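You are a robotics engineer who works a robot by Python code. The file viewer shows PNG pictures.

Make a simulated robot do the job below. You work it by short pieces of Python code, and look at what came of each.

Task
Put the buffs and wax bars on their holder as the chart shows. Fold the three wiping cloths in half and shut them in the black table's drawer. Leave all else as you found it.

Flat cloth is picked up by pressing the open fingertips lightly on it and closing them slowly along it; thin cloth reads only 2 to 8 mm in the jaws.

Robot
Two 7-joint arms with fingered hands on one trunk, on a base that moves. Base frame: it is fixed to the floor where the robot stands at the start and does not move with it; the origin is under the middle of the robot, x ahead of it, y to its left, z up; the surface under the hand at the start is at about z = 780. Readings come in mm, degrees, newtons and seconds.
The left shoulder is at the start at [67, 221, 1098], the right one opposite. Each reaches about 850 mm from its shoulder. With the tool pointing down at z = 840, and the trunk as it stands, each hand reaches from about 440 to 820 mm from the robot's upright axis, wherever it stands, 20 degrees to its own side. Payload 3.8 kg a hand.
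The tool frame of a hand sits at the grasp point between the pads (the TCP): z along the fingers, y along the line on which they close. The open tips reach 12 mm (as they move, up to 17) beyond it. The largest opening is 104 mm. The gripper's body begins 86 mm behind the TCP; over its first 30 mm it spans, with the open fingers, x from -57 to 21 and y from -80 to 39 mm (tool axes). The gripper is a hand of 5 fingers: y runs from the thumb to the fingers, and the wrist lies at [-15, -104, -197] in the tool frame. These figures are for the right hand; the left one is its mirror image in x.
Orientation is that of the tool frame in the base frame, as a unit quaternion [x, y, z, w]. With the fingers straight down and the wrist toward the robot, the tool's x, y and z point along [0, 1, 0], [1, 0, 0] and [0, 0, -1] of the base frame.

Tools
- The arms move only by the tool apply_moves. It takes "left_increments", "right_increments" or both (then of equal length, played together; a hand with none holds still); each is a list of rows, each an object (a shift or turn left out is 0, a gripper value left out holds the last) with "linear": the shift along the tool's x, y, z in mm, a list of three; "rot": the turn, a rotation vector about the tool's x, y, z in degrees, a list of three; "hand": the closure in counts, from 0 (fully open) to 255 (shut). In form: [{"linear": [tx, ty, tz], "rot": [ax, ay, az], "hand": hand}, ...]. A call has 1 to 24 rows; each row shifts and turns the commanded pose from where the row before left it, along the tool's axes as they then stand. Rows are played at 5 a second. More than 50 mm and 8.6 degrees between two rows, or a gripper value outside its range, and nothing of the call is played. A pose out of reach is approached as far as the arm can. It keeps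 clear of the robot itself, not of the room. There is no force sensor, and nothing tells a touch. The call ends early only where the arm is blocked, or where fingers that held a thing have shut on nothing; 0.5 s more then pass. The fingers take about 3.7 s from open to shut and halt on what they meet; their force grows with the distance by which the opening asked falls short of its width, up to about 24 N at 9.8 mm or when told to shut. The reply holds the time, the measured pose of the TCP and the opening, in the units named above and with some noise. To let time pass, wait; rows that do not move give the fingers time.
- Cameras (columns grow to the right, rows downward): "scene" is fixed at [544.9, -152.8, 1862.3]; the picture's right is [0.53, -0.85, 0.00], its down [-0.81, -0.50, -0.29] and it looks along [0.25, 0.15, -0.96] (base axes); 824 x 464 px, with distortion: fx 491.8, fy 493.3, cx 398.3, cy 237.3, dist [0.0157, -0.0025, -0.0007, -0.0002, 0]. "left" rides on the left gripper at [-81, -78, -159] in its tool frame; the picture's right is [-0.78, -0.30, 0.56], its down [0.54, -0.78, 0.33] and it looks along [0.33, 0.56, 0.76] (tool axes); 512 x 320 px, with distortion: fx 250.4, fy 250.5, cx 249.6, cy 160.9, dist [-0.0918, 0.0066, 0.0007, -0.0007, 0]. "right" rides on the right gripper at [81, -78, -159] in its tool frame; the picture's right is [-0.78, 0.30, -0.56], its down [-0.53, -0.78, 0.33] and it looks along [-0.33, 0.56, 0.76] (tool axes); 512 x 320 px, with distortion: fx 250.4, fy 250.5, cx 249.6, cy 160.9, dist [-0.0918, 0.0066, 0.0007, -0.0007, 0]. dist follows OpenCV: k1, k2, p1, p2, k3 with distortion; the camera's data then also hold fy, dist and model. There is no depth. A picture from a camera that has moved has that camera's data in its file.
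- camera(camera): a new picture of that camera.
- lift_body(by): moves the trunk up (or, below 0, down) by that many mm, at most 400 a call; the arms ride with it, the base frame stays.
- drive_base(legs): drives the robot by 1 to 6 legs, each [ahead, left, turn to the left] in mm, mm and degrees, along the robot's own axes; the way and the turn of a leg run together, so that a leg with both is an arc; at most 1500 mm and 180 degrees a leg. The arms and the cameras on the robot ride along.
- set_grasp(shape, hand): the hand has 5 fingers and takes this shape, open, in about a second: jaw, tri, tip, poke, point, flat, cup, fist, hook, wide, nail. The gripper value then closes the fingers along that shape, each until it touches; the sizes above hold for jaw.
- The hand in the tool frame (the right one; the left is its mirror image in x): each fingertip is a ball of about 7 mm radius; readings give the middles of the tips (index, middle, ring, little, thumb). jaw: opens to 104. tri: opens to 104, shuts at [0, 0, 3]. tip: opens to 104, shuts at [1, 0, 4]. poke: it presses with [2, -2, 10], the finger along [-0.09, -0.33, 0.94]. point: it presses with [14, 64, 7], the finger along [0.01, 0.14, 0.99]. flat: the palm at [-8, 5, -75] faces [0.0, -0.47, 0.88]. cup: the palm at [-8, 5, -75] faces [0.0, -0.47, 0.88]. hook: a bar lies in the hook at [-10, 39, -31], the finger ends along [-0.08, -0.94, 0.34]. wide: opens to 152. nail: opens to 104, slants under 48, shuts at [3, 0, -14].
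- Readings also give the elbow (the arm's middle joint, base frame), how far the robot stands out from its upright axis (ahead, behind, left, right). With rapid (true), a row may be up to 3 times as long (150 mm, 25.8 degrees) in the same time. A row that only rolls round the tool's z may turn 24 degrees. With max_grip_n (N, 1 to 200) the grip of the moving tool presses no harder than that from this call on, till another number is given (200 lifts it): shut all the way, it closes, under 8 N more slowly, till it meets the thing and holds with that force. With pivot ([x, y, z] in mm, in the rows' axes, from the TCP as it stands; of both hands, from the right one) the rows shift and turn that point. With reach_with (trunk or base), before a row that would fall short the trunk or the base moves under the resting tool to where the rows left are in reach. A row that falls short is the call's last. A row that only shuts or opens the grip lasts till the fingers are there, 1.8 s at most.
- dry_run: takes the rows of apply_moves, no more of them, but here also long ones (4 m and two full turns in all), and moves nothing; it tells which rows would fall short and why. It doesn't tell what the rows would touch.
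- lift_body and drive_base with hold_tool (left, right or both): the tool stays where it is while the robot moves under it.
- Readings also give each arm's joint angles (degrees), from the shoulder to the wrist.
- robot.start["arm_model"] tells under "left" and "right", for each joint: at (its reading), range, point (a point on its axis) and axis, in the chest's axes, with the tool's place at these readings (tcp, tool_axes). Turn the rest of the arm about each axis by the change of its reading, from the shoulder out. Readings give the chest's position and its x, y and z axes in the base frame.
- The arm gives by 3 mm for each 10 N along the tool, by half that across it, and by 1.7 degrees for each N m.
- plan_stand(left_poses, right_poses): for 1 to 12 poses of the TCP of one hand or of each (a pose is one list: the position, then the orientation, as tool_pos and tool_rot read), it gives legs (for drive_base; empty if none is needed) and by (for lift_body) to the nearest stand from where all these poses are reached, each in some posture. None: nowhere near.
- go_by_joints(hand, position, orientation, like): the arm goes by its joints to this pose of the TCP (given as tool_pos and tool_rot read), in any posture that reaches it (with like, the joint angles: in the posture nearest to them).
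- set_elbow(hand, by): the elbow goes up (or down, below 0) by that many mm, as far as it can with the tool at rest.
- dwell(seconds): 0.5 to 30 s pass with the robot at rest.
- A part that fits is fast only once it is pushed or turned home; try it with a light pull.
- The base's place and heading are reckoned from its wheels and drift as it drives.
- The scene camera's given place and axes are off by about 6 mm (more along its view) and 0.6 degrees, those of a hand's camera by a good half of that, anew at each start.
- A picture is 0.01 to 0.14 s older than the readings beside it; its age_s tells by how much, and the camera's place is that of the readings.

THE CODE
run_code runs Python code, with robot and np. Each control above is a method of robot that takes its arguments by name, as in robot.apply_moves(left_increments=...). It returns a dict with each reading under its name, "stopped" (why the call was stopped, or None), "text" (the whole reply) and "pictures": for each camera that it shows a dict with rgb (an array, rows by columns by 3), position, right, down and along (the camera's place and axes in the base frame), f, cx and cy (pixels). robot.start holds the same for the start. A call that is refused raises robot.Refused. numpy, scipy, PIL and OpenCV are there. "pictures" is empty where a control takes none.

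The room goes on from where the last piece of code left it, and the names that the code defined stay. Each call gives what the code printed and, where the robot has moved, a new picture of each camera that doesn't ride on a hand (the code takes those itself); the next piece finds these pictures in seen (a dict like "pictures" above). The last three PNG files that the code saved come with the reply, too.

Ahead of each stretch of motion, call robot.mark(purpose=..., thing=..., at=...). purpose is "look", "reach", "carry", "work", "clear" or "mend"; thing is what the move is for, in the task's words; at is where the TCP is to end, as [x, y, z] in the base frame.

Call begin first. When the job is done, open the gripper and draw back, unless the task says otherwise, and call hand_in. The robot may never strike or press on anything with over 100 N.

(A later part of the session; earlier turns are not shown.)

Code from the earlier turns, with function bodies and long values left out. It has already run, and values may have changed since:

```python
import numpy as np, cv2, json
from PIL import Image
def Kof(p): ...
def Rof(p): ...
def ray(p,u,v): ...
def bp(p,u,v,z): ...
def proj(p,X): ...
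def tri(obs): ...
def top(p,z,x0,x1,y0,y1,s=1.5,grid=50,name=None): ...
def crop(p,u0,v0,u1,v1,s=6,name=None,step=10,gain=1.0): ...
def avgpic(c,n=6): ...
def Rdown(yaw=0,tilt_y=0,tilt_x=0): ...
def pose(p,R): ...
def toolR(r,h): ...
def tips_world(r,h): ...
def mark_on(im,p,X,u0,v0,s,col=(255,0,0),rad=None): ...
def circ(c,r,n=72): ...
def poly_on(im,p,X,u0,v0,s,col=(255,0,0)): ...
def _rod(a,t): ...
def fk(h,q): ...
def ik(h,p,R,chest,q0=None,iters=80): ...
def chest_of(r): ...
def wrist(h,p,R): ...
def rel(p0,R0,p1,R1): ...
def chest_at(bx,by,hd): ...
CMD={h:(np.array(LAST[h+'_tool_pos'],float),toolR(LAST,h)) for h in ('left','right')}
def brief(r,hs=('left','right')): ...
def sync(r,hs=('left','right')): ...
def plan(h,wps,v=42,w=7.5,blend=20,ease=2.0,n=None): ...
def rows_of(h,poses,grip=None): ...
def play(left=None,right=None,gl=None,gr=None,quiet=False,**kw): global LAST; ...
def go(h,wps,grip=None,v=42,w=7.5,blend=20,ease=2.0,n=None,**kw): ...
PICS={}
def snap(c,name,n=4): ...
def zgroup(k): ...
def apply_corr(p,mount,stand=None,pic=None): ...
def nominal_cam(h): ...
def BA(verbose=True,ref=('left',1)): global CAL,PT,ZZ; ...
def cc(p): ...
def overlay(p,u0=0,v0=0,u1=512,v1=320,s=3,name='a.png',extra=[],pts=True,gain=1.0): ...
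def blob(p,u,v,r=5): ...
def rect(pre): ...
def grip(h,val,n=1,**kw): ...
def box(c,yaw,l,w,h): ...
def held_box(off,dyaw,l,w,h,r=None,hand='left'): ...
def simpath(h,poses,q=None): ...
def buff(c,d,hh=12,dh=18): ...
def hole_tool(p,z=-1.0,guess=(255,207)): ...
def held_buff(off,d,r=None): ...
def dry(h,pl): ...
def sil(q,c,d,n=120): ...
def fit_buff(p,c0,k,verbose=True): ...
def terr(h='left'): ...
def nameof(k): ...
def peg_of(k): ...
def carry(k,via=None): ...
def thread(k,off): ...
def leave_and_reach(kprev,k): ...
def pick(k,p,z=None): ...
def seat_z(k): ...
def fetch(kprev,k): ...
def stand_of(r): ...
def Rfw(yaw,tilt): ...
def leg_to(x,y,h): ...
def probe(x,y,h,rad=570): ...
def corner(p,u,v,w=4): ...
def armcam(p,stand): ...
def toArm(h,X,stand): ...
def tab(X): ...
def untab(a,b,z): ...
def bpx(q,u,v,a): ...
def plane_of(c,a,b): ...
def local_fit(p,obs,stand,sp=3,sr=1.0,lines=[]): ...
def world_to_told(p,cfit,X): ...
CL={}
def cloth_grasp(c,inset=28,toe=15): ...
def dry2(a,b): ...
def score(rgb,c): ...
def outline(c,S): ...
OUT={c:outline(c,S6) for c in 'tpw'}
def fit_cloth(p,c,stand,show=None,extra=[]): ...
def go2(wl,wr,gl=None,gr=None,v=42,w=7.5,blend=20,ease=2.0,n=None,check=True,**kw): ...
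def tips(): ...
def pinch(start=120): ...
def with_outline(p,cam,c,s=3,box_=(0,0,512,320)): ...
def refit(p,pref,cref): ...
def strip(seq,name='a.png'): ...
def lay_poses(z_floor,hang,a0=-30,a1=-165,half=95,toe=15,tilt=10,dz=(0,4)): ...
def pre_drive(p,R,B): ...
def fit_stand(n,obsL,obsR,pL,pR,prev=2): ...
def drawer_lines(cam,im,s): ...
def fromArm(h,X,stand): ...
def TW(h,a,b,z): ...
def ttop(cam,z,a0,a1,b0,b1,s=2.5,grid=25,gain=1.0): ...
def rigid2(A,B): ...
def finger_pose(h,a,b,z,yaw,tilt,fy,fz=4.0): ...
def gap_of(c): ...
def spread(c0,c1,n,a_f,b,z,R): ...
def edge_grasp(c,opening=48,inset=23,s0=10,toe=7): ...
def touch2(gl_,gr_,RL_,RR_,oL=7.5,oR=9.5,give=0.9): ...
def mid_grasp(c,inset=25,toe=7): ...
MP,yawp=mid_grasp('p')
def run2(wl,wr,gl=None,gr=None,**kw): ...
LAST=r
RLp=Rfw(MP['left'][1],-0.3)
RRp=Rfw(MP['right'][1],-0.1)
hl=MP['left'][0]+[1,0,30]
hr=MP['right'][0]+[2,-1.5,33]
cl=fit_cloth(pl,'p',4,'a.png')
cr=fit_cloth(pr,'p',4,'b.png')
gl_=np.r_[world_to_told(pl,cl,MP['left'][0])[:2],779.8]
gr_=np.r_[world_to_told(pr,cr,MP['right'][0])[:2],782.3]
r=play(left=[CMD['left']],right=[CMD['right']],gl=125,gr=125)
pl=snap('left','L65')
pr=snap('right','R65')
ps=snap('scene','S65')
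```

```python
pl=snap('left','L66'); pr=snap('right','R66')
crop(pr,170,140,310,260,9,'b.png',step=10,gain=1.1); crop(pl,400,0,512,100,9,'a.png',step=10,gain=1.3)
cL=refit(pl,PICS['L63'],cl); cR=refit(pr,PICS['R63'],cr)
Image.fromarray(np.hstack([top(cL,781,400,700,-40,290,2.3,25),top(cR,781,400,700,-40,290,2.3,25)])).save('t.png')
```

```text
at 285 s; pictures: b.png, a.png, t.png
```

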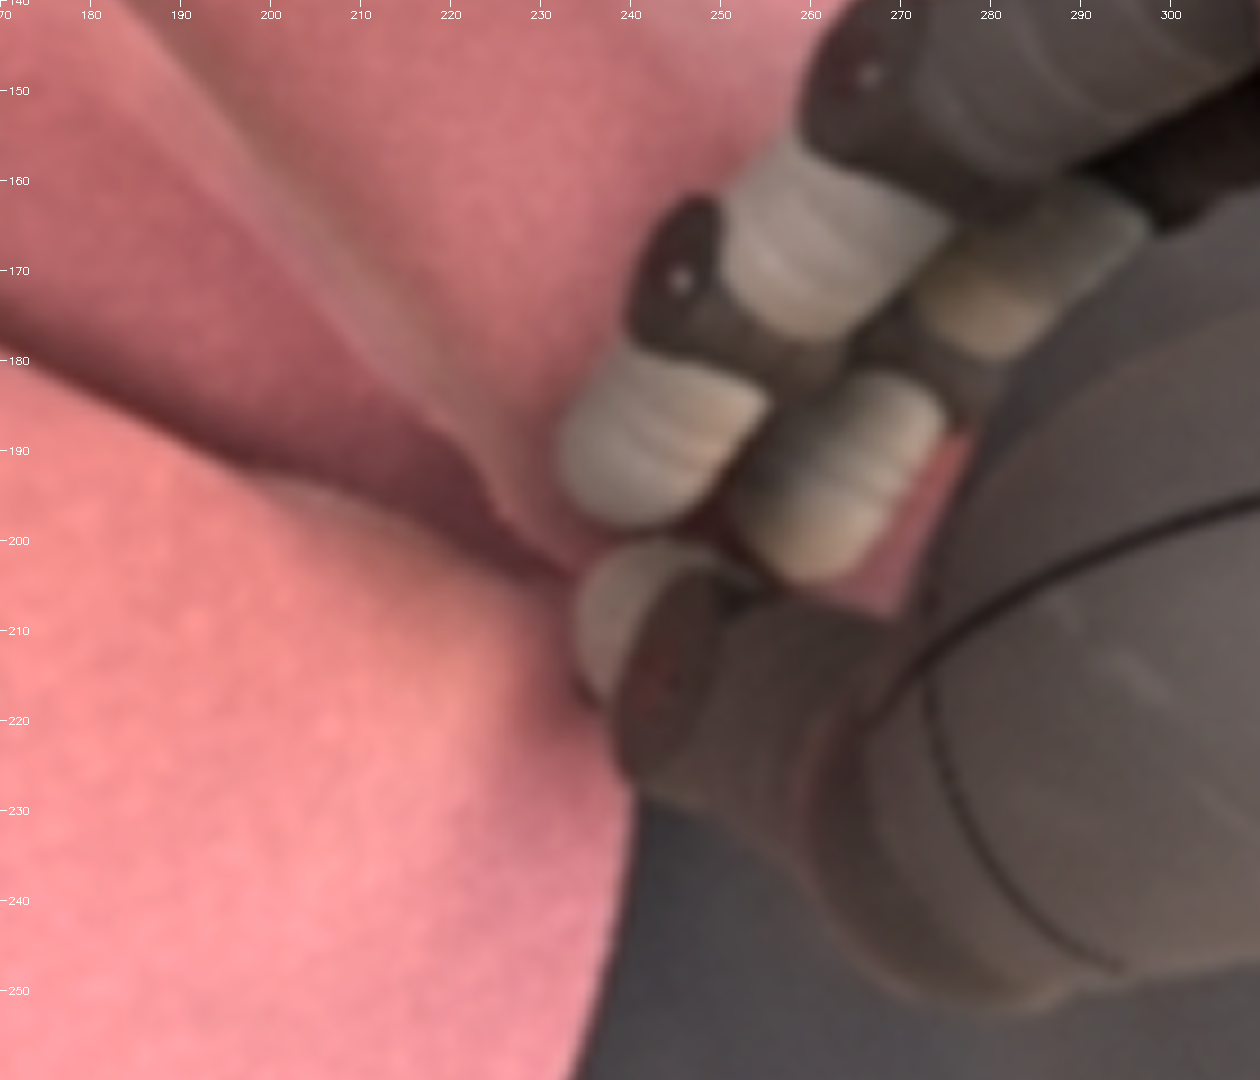

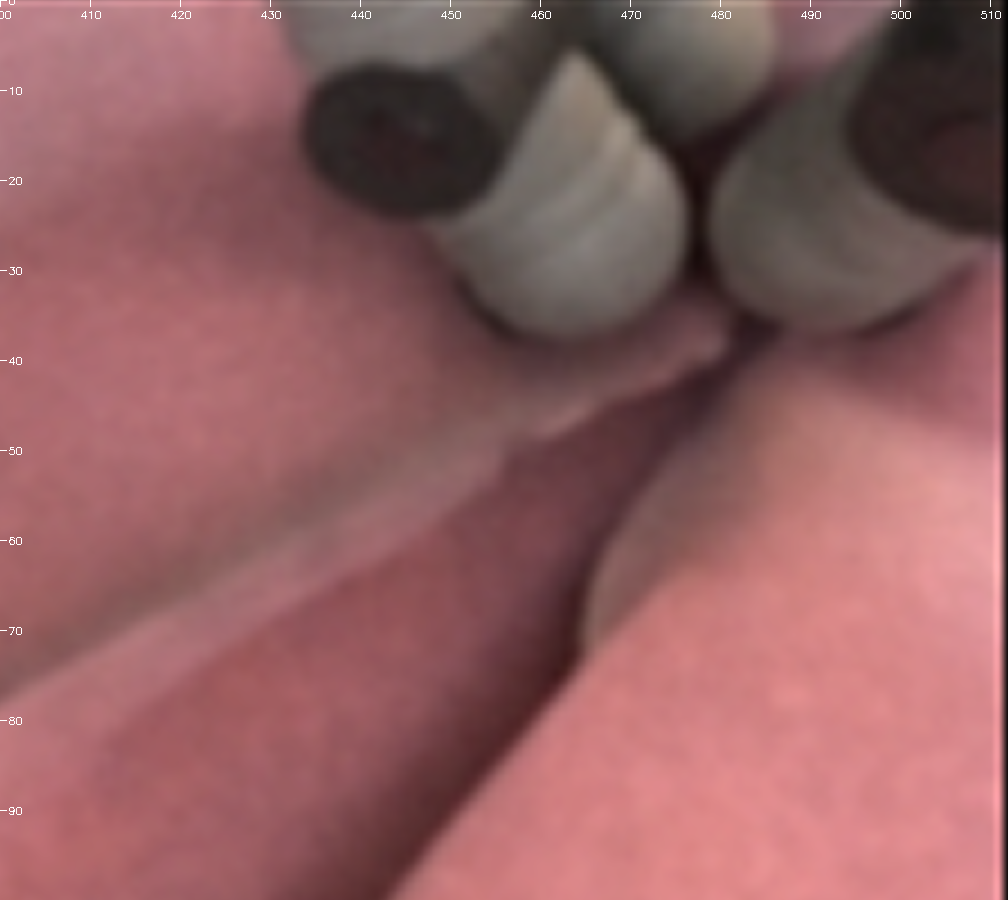

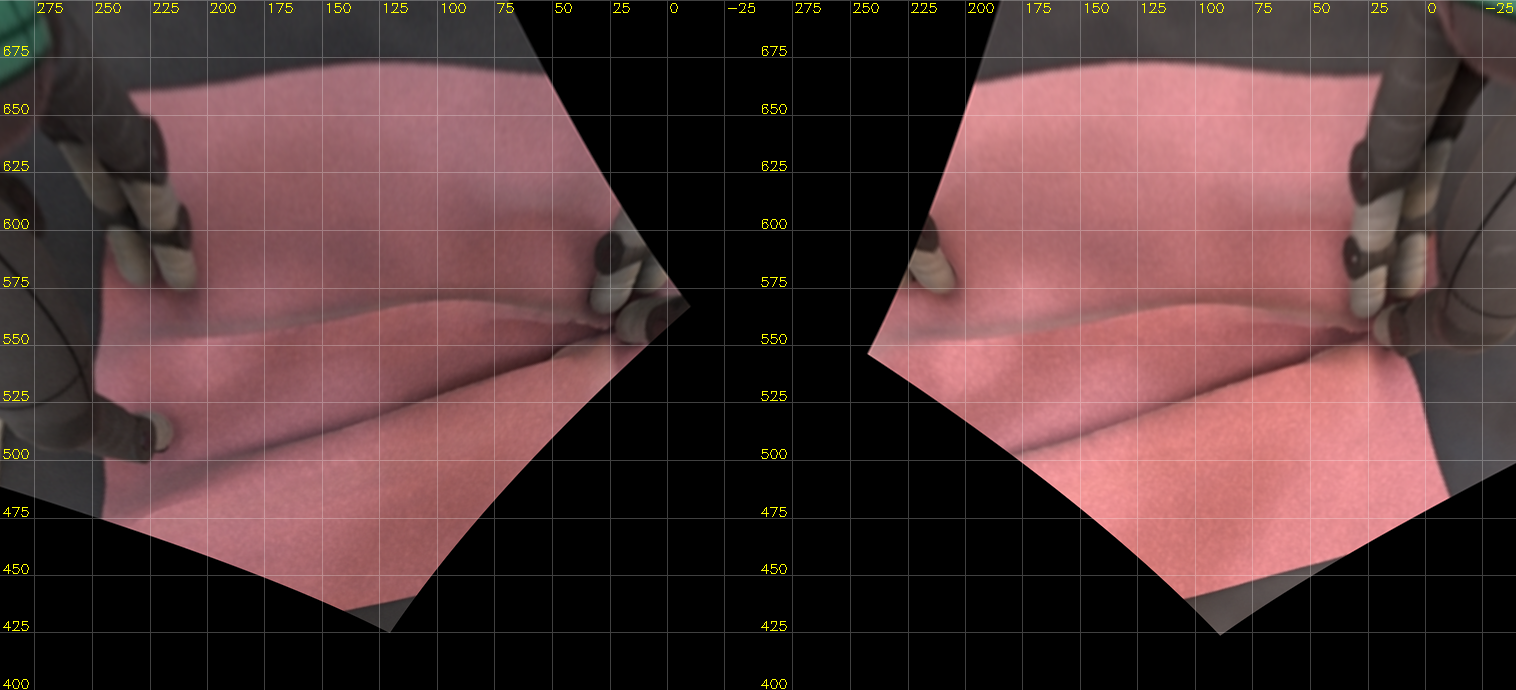

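```python
robot.mark(purpose='mend',thing='pink wiping cloth',at=[536,217,788])
r=run2([(CMD['left'][0]+[-4,0,26],RLp)],[(CMD['right'][0]+[0,0,26],RRp)],gl=[None,45,45,45,45],gr=[160,100,100,100,100],v=10,n=5,quiet=True); brief(LAST); tips()
pl=snap('left','L67'); pr=snap('right','R67'); ps=snap('scene','S67')
crop(pl,0,0,512,320,3,'a.png',step=20,gain=1.2); crop(pr,0,0,512,320,3,'b.png',step=20,gain=1.1)
cL=refit(pl,PICS['L63'],cl); cR=refit(pr,PICS['R63'],cr)
Image.fromarray(np.hstack([top(cL,781,390,700,-40,290,2.3,25),top(cR,781,390,700,-40,290,2.3,25)])).save('t.png')
```

```text
t=286.9 stopped=None
 left pos [541.8 218.3 812.8] err [-0.1  0.8  0.2] rot err [ 0.1 -0.1 -0.1] gap 88.3 elbow [150.8, 398.9, 998.0] q [64.6, 5.1, -50.9, 57.0, 23.3, -64.6, 33.8]
 right pos [560.4  16.1 817.6] err [-0.3 -0.1 -0.2] rot err [ 0.1  0.2 -0.3] gap 62.4 elbow [156.1, -133.8, 970.2] q [54.5, 20.3, -31.7, 68.0, 28.6, -66.3, 13.5]
 L [[-9.5, 50.2, 3.6], [9.4, 49.6, 4.0]] [0.1, -50.9, 2.1]  R [[9.6, 38.1, 3.9], [-8.8, 39.5, 3.9]] [0.4, -40.1, 3.2]
at 287 s; pictures: scene, a.png, b.png, t.png
```

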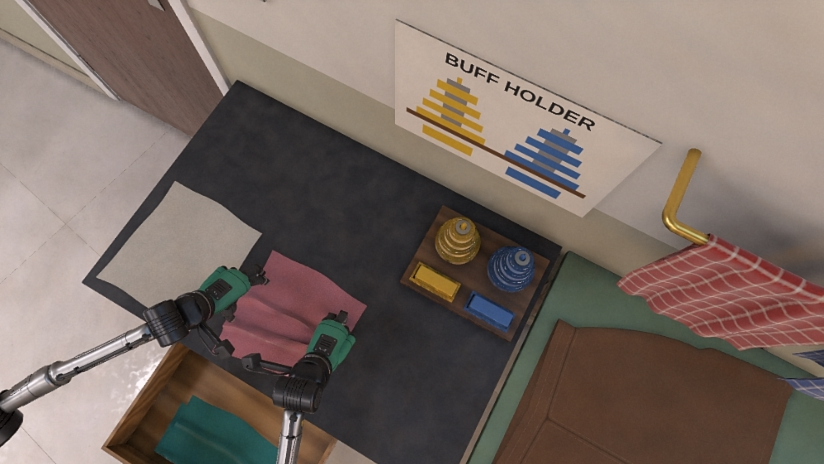

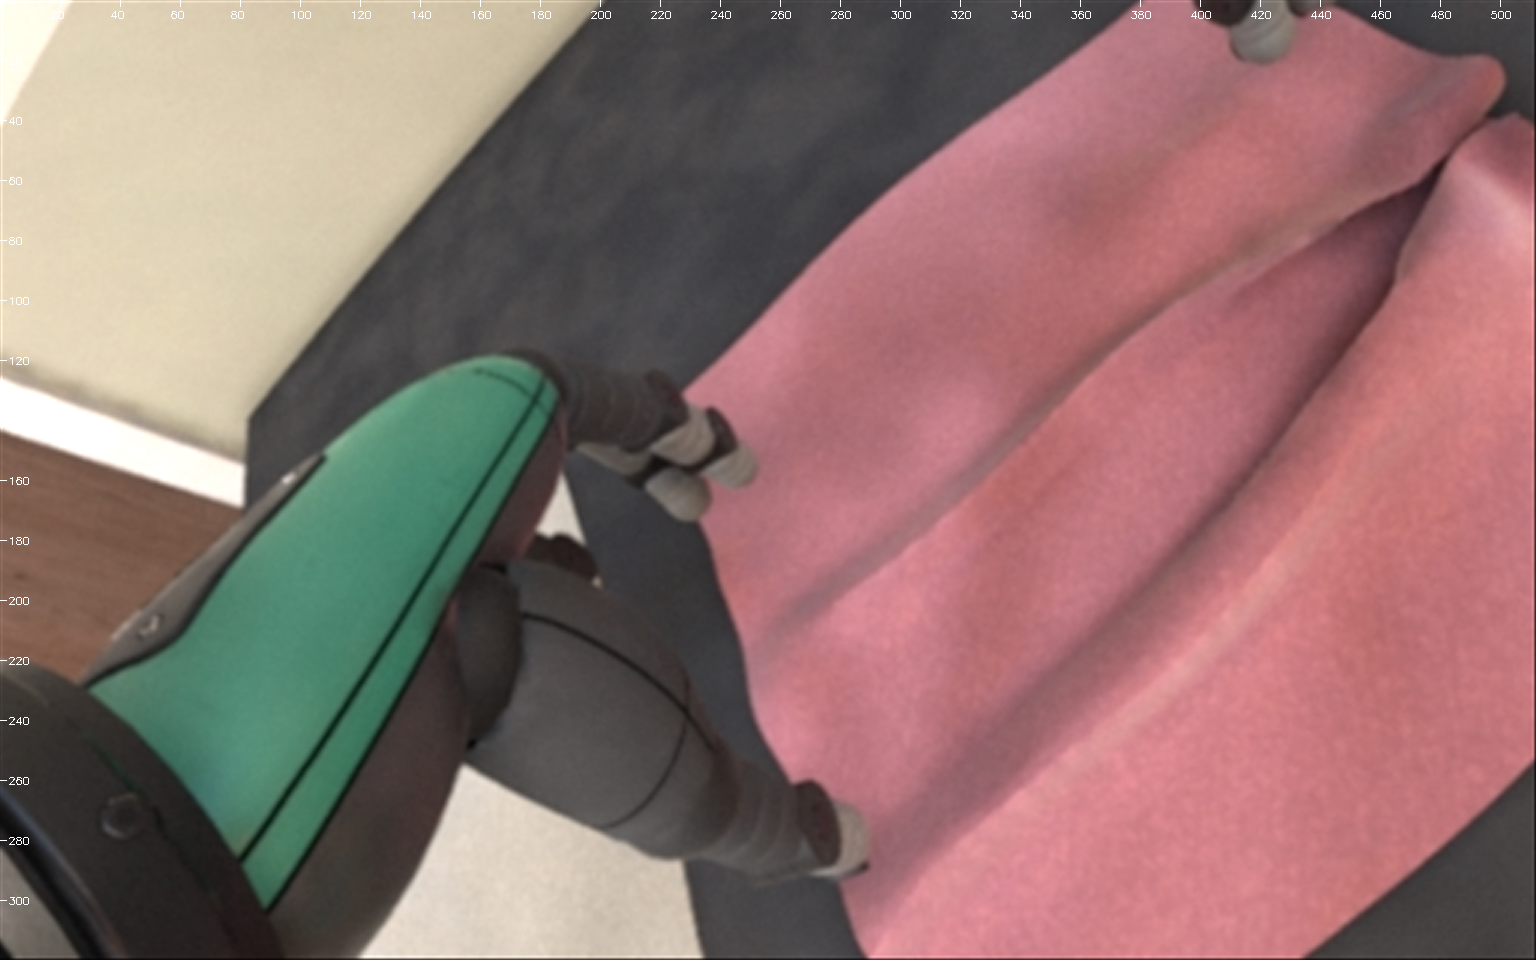

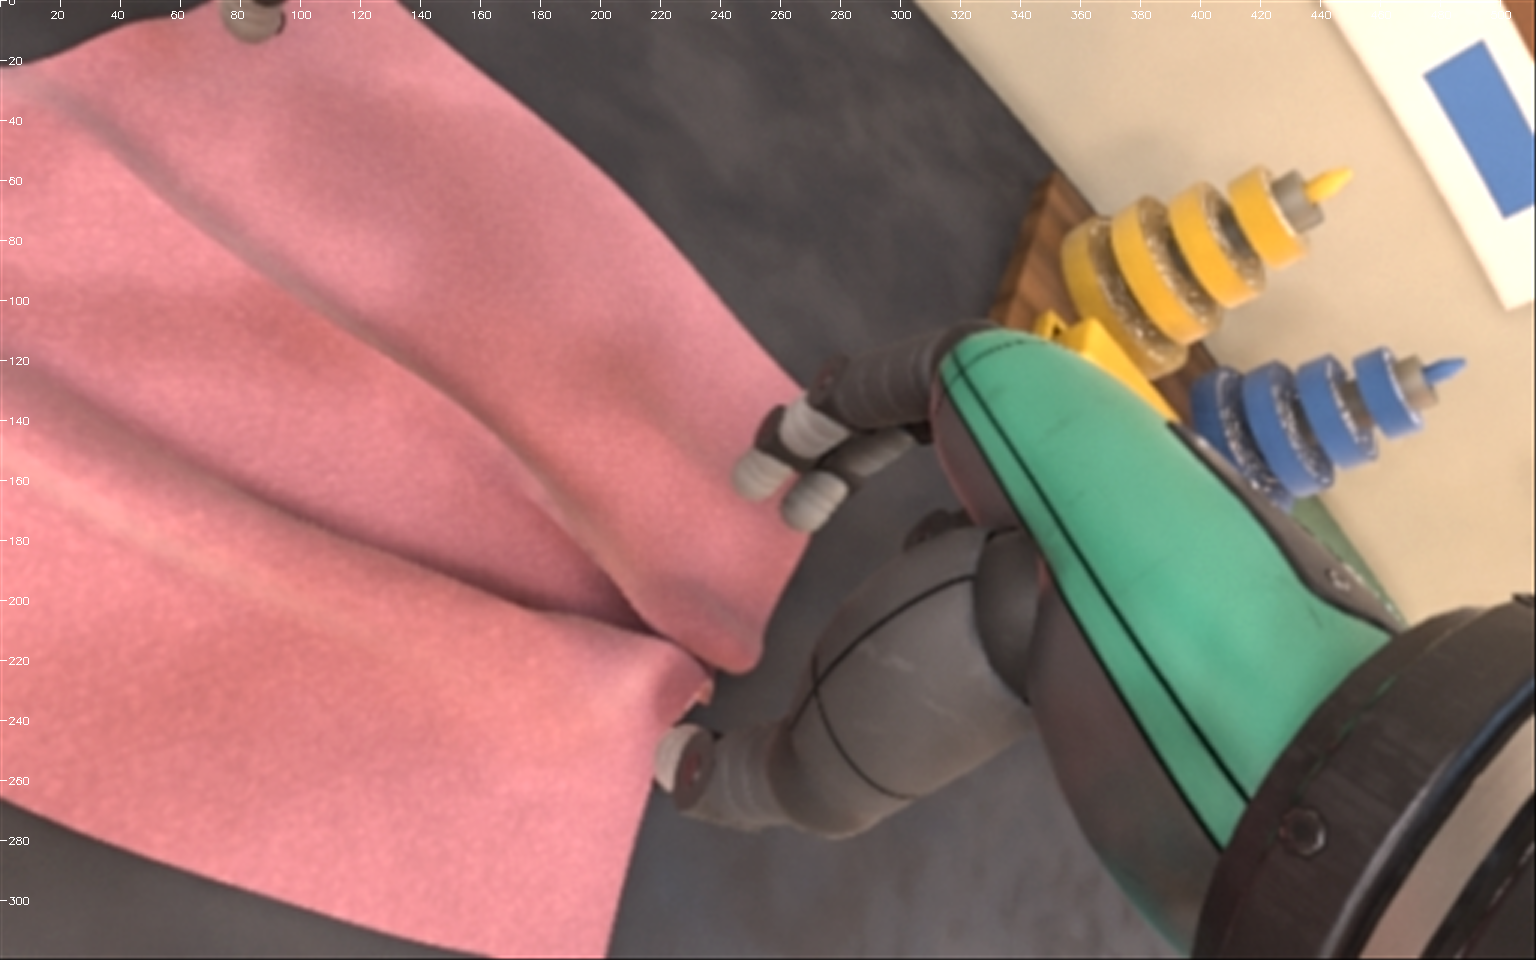

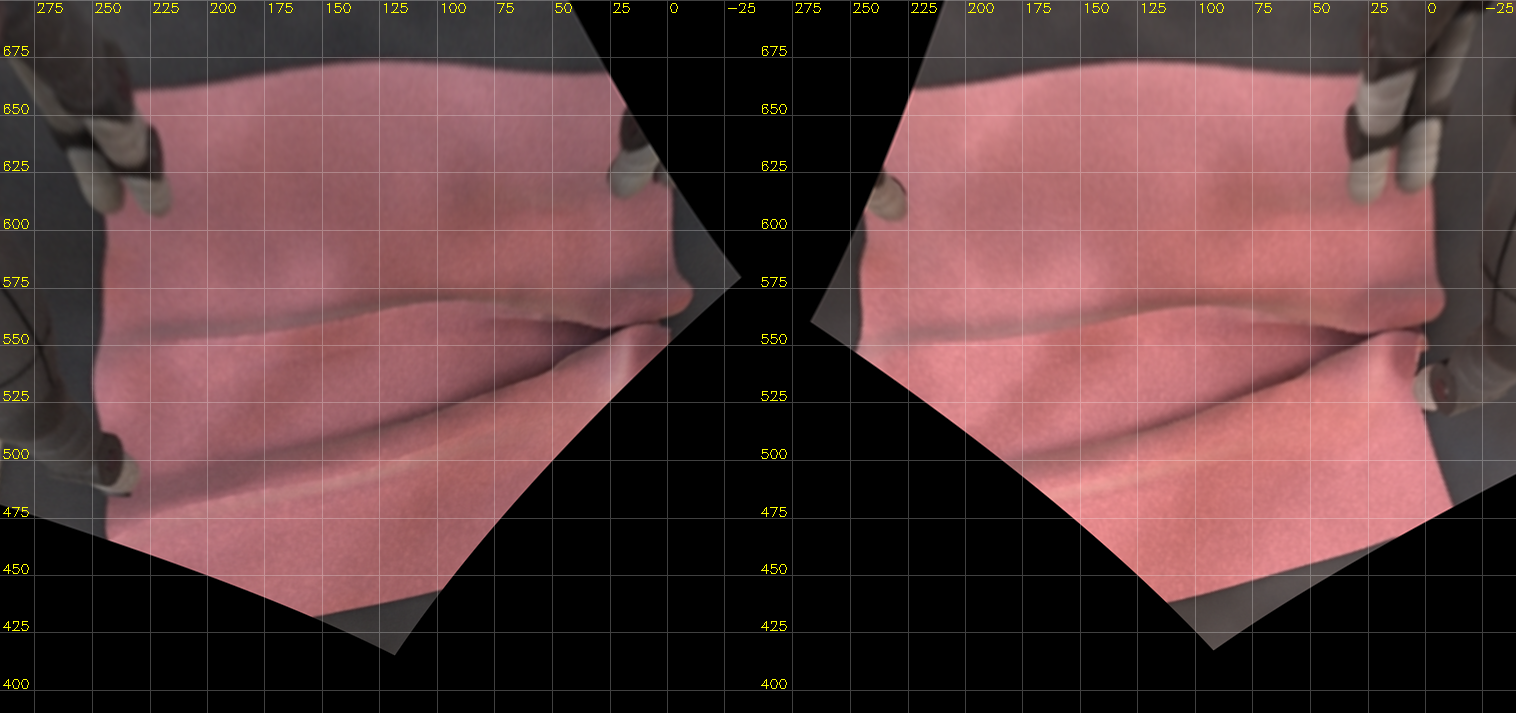

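```python
def tip_pose(X,R,off): return np.array(X,float)-R.apply(off)
Rt=Rfw(MP['right'][1],12); off=np.array([0.3,-40,3.2])
zc=791.5-4+0.7     # told height of the thumb's middle at contact
t0=np.array([513,17,zc]); t1=np.array([489,15,zc]); t2=np.array([471,13.5,zc])
r=go('right',[(tip_pose(t0+[0,0,14],Rt,off),Rt),(tip_pose(t0+[0,0,-0.3],Rt,off),Rt)],v=9,ease=2.5,blend=8)
r=go('right',[(tip_pose(t1+[0,0,-0.3],Rt,off),Rt)],v=6,ease=1.5); tips()
pl=snap('left','L68'); pr=snap('right','R68'); ps=snap('scene','S68')
crop(pl,0,0,512,320,3,'a.png',step=20,gain=1.2); crop(pr,0,0,512,320,3,'b.png',step=20,gain=1.1)
cL=refit(pl,PICS['L63'],cl); cR=refit(pr,PICS['R63'],cr)
Image.fromarray(np.hstack([top(cL,781,390,700,-40,290,2.3,25),top(cR,781,390,700,-40,290,2.3,25)])).save('t.png')
```

```text
t=288.5 stopped=None
 right pos [550.8  24.3 800.7] err [ 0.  -0.1  1.4] rot err [0.2 0.  0.1] gap 62.4 elbow [115.8, -155.1, 934.9] q [43.1, 23.9, -30.7, 79.8, 21.1, -53.6, 19.6]
t=290.1 stopped=None
 right pos [527.   22.7 800.9] err [0.2 0.3 1.6] rot err [0.  0.  0.1] gap 63.6 elbow [98.0, -167.9, 927.0] q [38.9, 26.2, -29.9, 86.9, 20.0, -55.7, 21.8]
 L [[-9.5, 50.2, 3.6], [9.4, 49.6, 4.0]] [0.1, -50.9, 2.1]  R [[8.9, 38.5, 3.9], [-8.8, 39.5, 3.9]] [0.0, -39.2, 3.0]
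at 290 s; pictures: scene, a.png, b.png, t.png
```

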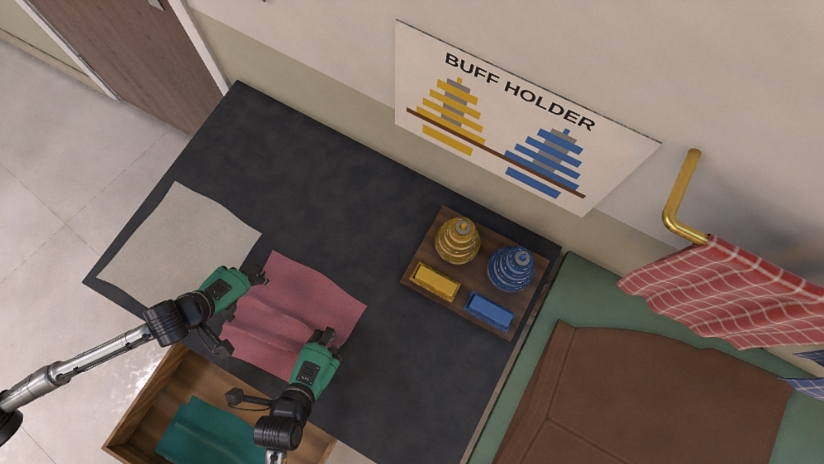

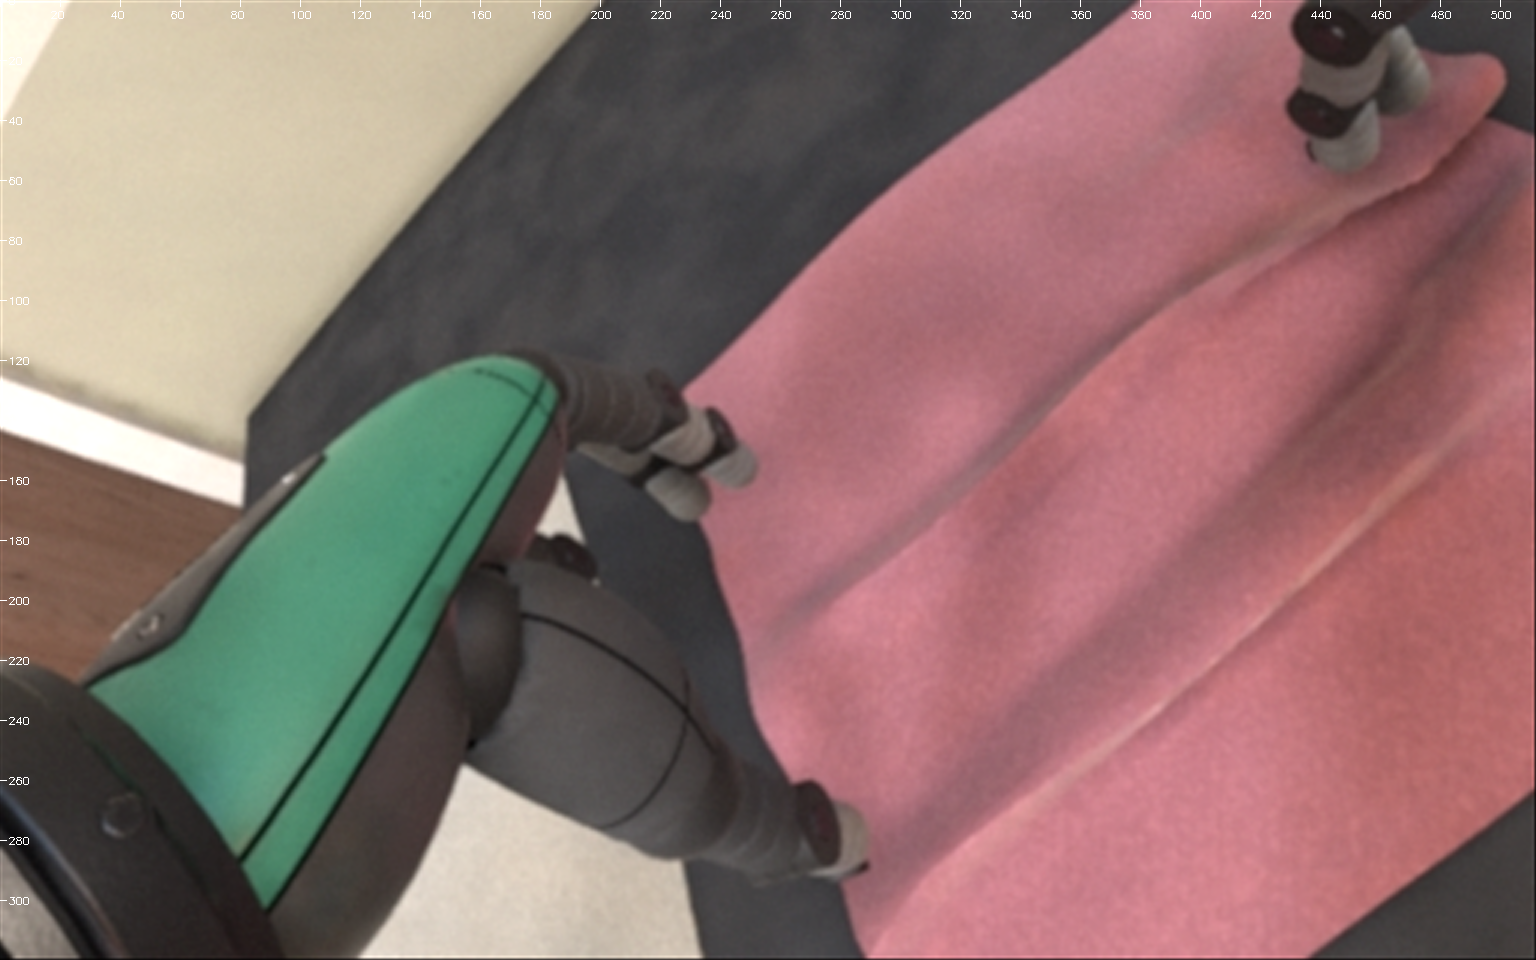

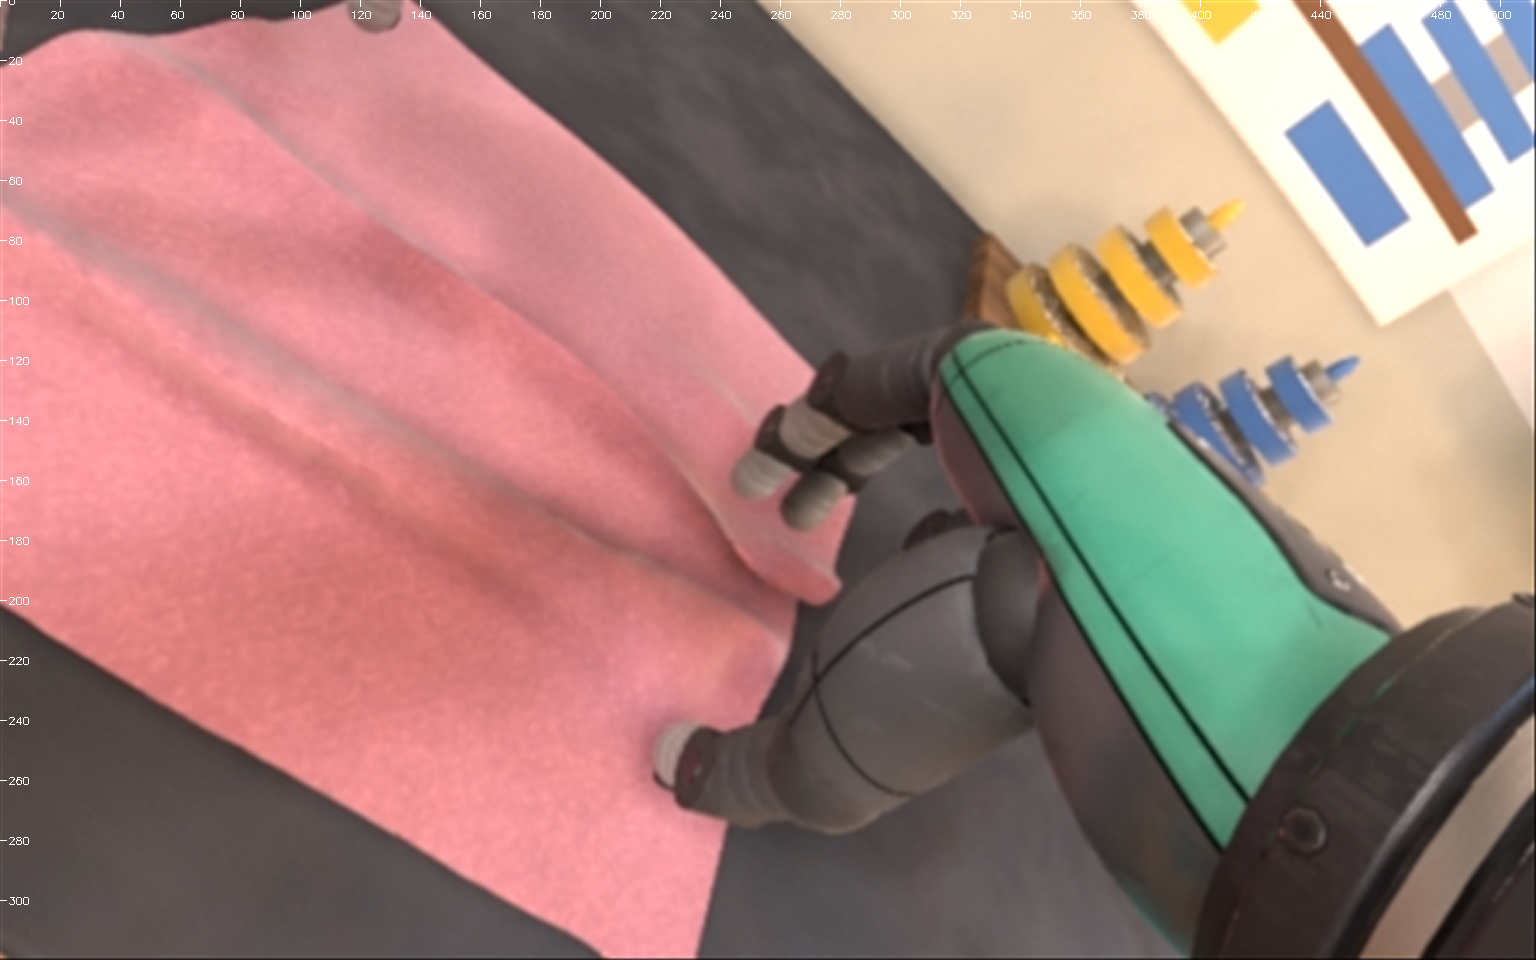

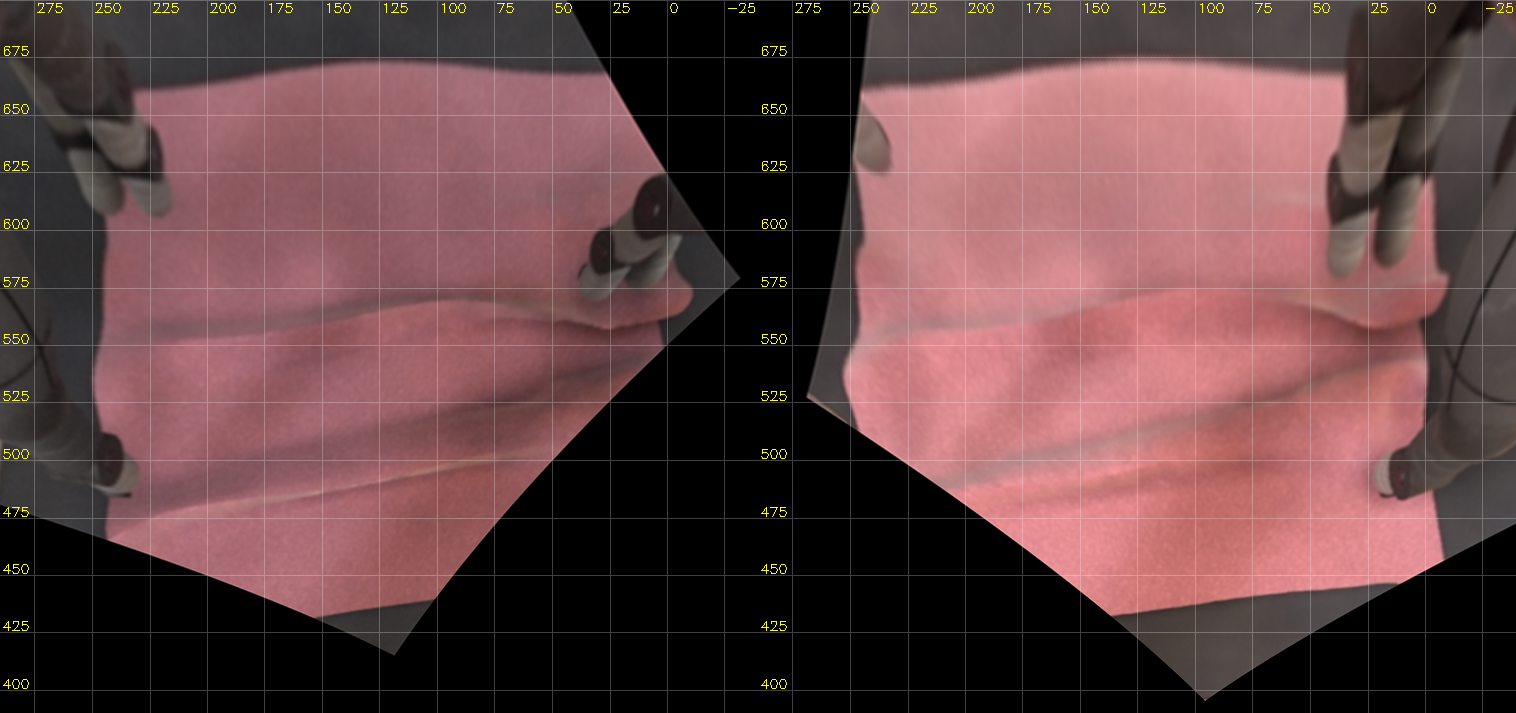

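```python
t2=np.array([461,13,zc+0.2])
r=go('right',[(tip_pose(t2,Rt,off),Rt)],v=7,ease=1.5); tips()
pl=snap('left','L69'); pr=snap('right','R69'); ps=snap('scene','S69')
crop(pl,0,0,512,320,3,'a.png',step=20,gain=1.2); crop(pr,0,0,512,320,3,'b.png',step=20,gain=1.1)
cL=refit(pl,PICS['L63'],cl); cR=refit(pr,PICS['R63'],cr)
Image.fromarray(np.hstack([top(cc(ps),781,390,700,-40,290,2.3,25),top(cR,781,390,700,-40,290,2.3,25)])).save('t.png')
```

```text
t=291.6 stopped=None
 right pos [499.5  20.7 800.9] err [0.7 0.3 1.1] rot err [0.  0.  0.1] gap 63.7 elbow [78.1, -182.0, 919.0] q [34.1, 28.8, -28.9, 94.3, 18.8, -57.7, 24.1]
 L [[-9.5, 50.2, 3.6], [9.4, 49.6, 4.0]] [0.1, -50.9, 2.1]  R [[8.9, 38.5, 3.9], [-8.8, 39.5, 3.9]] [-0.2, -39.3, 3.8]
at 292 s; pictures: scene, a.png, b.png, t.png
```

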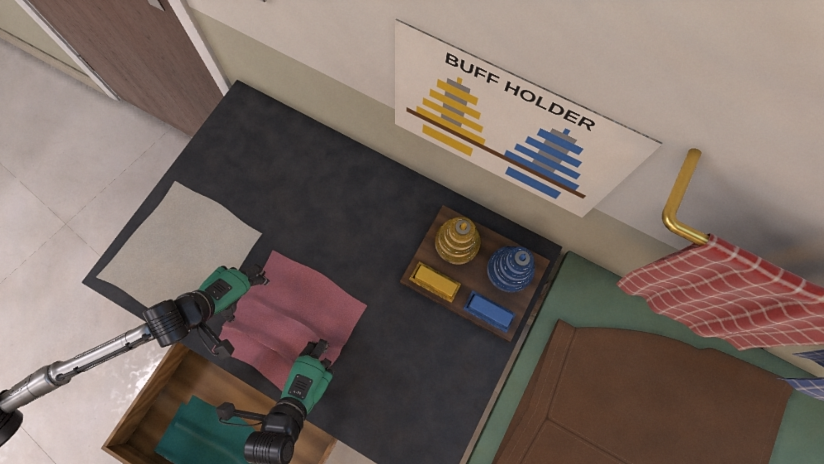

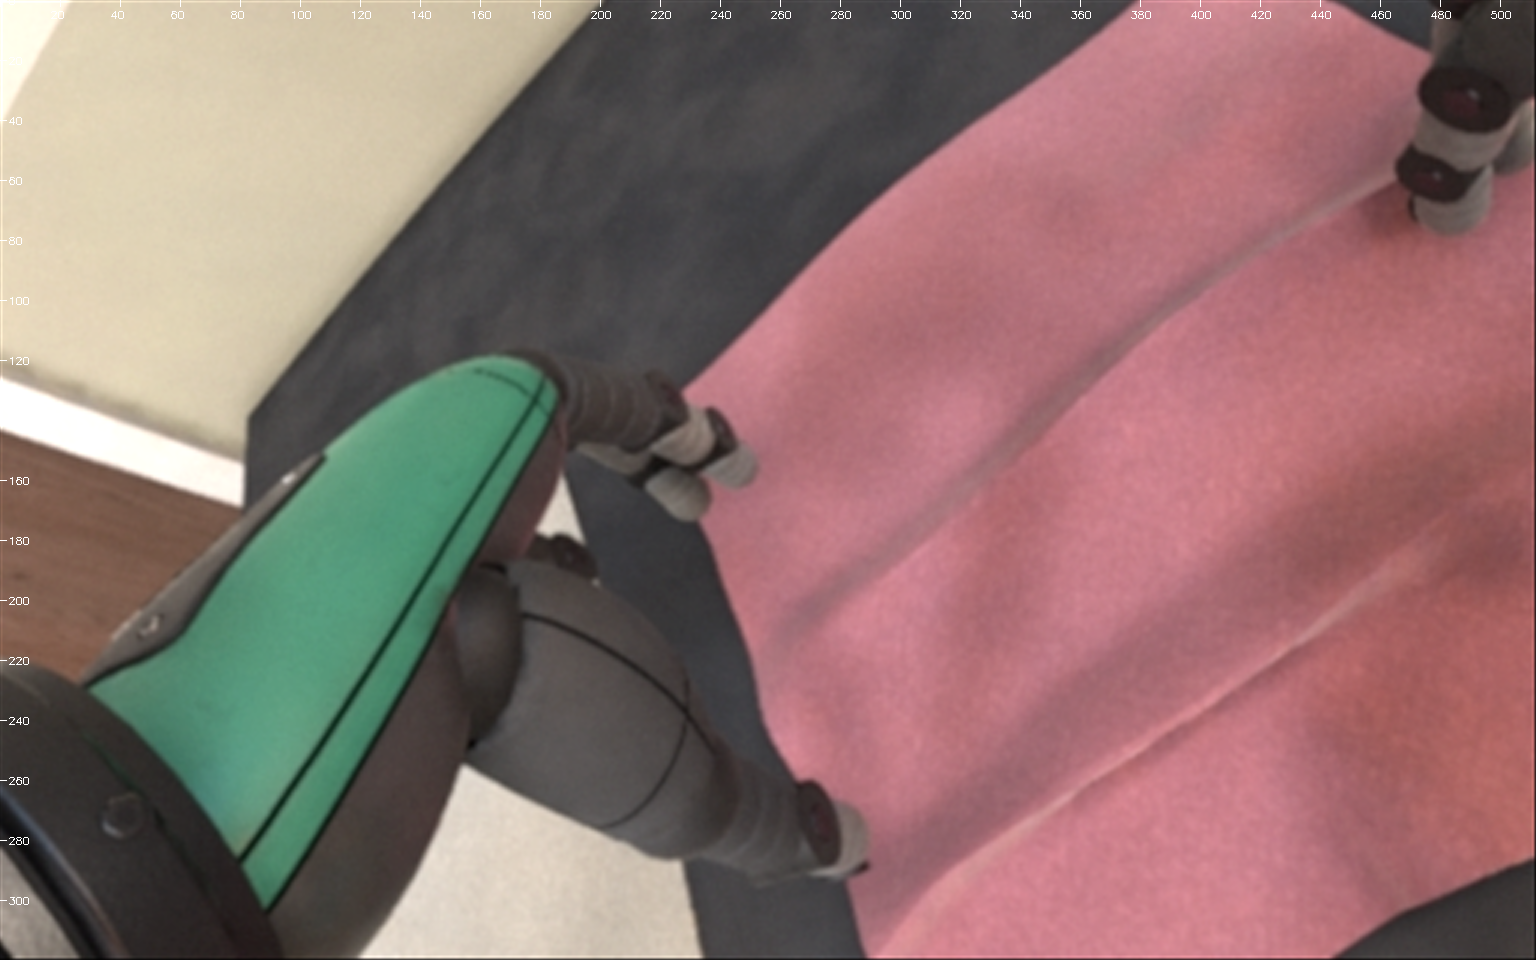

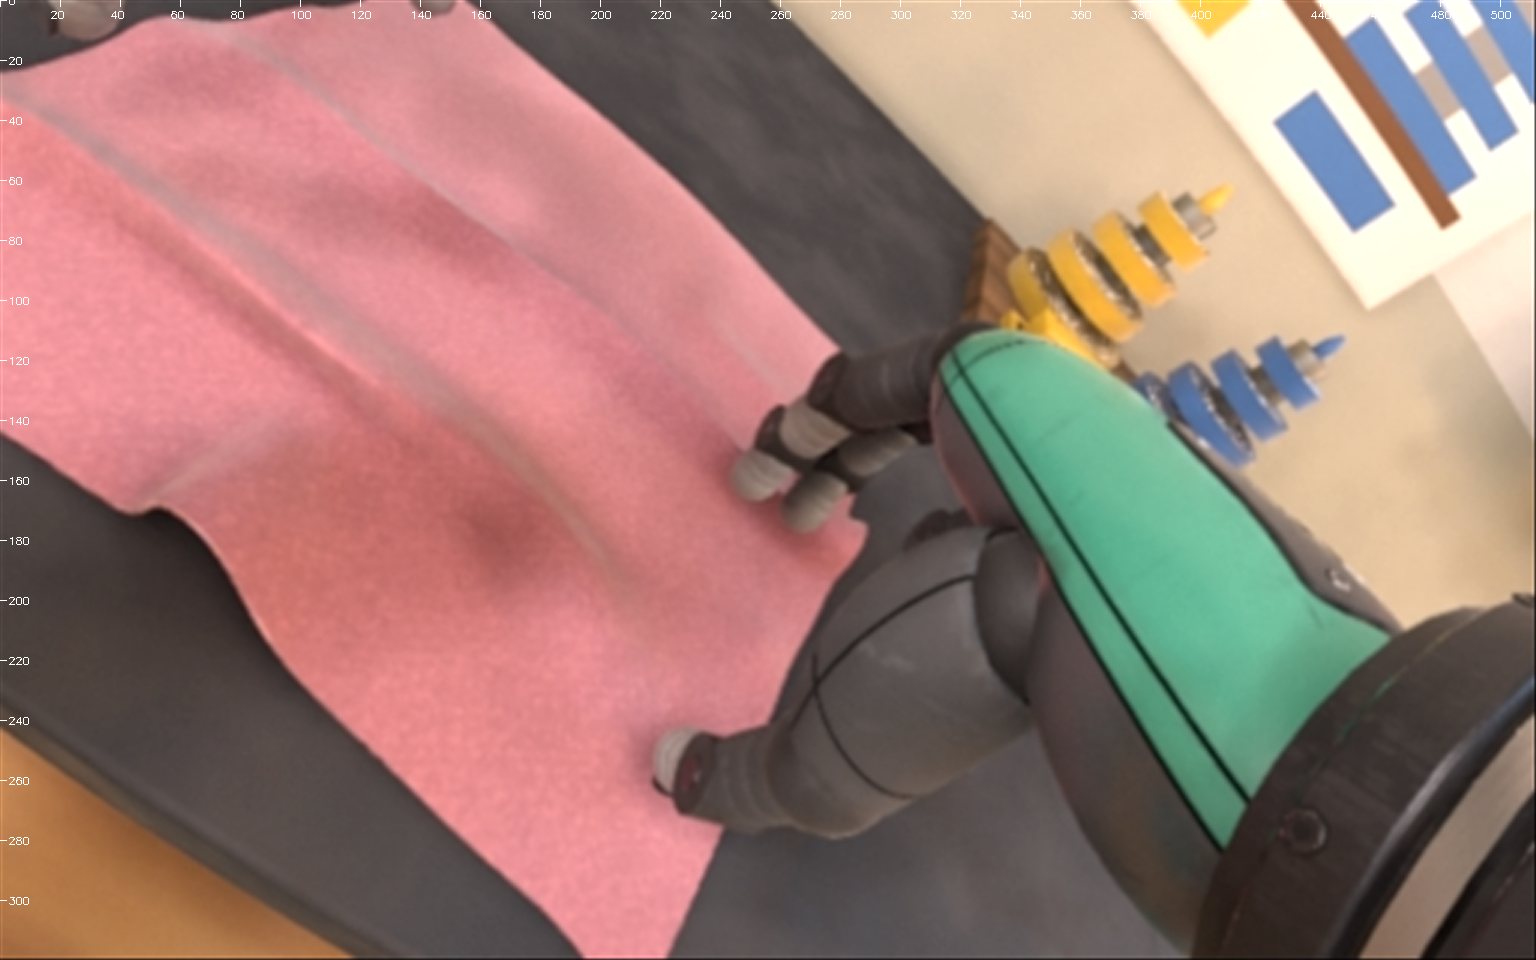

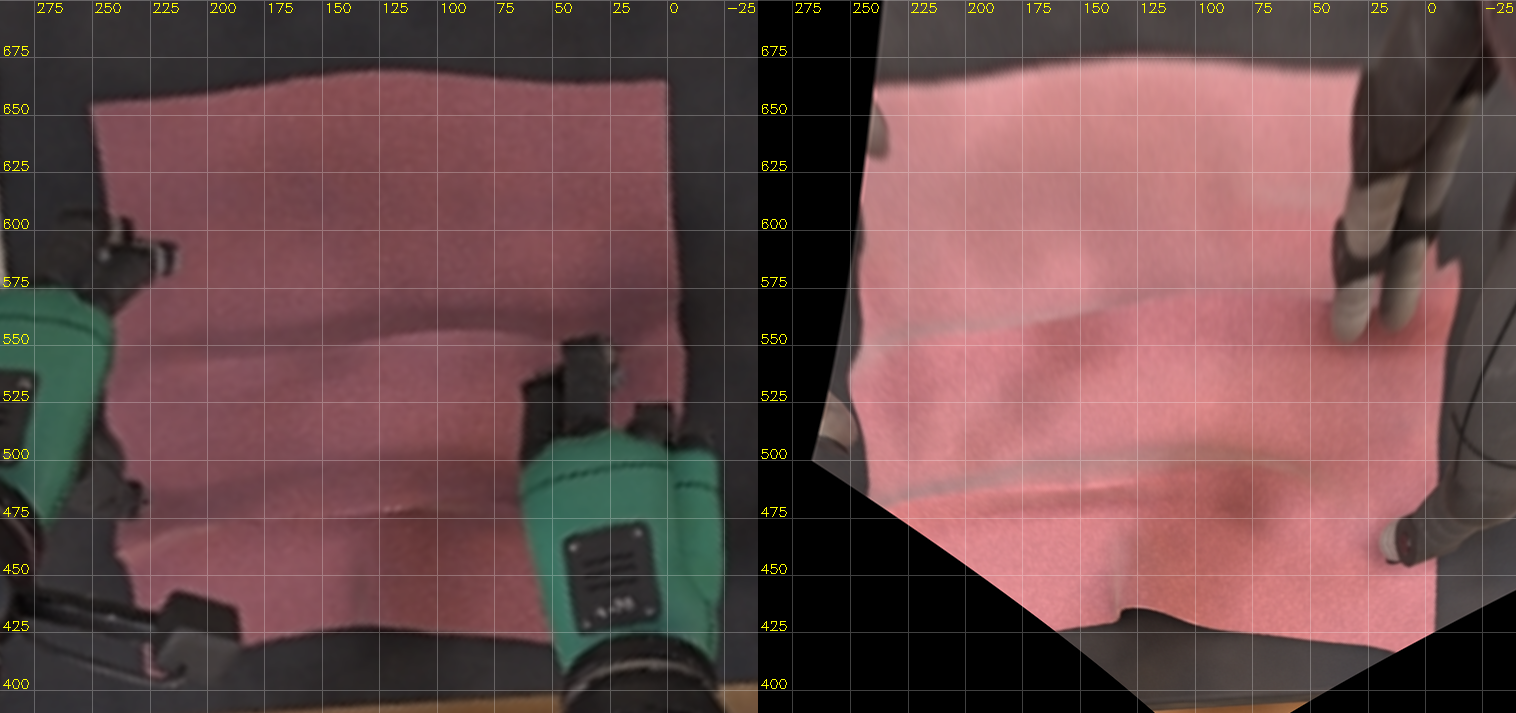

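```python
RLp=Rfw(MP['left'][1],0.1); RRp=Rfw(MP['right'][1],0.1)
gl_=np.array([528,217.3,787.0]); gr_=np.array([546.7,17.2,792.6])
robot.mark(purpose='reach',thing='pink wiping cloth',at=list(gl_))
pr0=CMD['right'][0]
wl=[(gl_+[4,0,25],RLp),(gl_+[0,0,20],RLp),(gl_+[0,0,3.2],RLp)]
wr=[(pr0+[4,0,22],Rt),(gr_+[-3,0,32],RRp),(gr_+[0,0,3.2],RRp)]
r=run2(wl,wr,gl=125,gr=129,v=13,ease=2.5,blend=10); tips()
def settle2(gl_,gr_,RL_,RR_):
    eL,eR=terr('left')[2],terr('right')[2]
    r=play(left=[(gl_-[0,0,eL],RL_)]*2,right=[(gr_-[0,0,eR],RR_)]*2); print('give',round(terr('left')[2]-eL,2),round(terr('right')[2]-eR,2)); return r
r=settle2(gl_,gr_,RLp,RRp)
pl=snap('left','L70'); pr=snap('right','R70')
crop(pl,0,0,512,320,3,'a.png',step=20,gain=1.2); crop(pr,0,0,512,320,3,'b.png',step=20,gain=1.1)
```

```text
t=293.9 stopped=None
 left pos [527.5 217.8 790.9] err [-0.5  0.5  0.7] rot err [ 0.1  0.3 -0.1] gap 52.6 elbow [141.0, 405.0, 983.1] q [61.1, 6.5, -51.6, 60.3, 21.5, -64.0, 35.6]
 right pos [546.6  17.6 796.2] err [-0.1  0.4  0.4] rot err [-0.1 -0.2 -0. ] gap 50.3 elbow [142.0, -138.9, 955.0] q [50.3, 21.1, -31.3, 71.3, 27.0, -64.7, 14.4]
 L [[-8.7, 34.0, 4.8], [8.3, 34.0, 4.2]] [-0.1, -34.2, 4.0]  R [[8.0, 33.5, 3.9], [-8.4, 32.5, 3.9]] [0.4, -34.1, 3.6]
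t=295.0 stopped=None
 left pos [527.8 217.8 786.8] err [-0.2  0.5  0.5] rot err [ 0.1  0.3 -0.1] gap 52.8 elbow [140.8, 403.8, 981.9] q [61.0, 6.3, -51.7, 59.6, 21.3, -63.3, 35.6]
 right pos [546.3  17.5 792.9] err [-0.4  0.3  0.7] rot err [-0.1 -0.2 -0. ] gap 50.4 elbow [142.0, -139.0, 953.9] q [50.1, 20.9, -31.4, 70.9, 26.8, -64.1, 14.4]
give -0.2 0.3
at 295 s; pictures: scene, a.png, b.png
```

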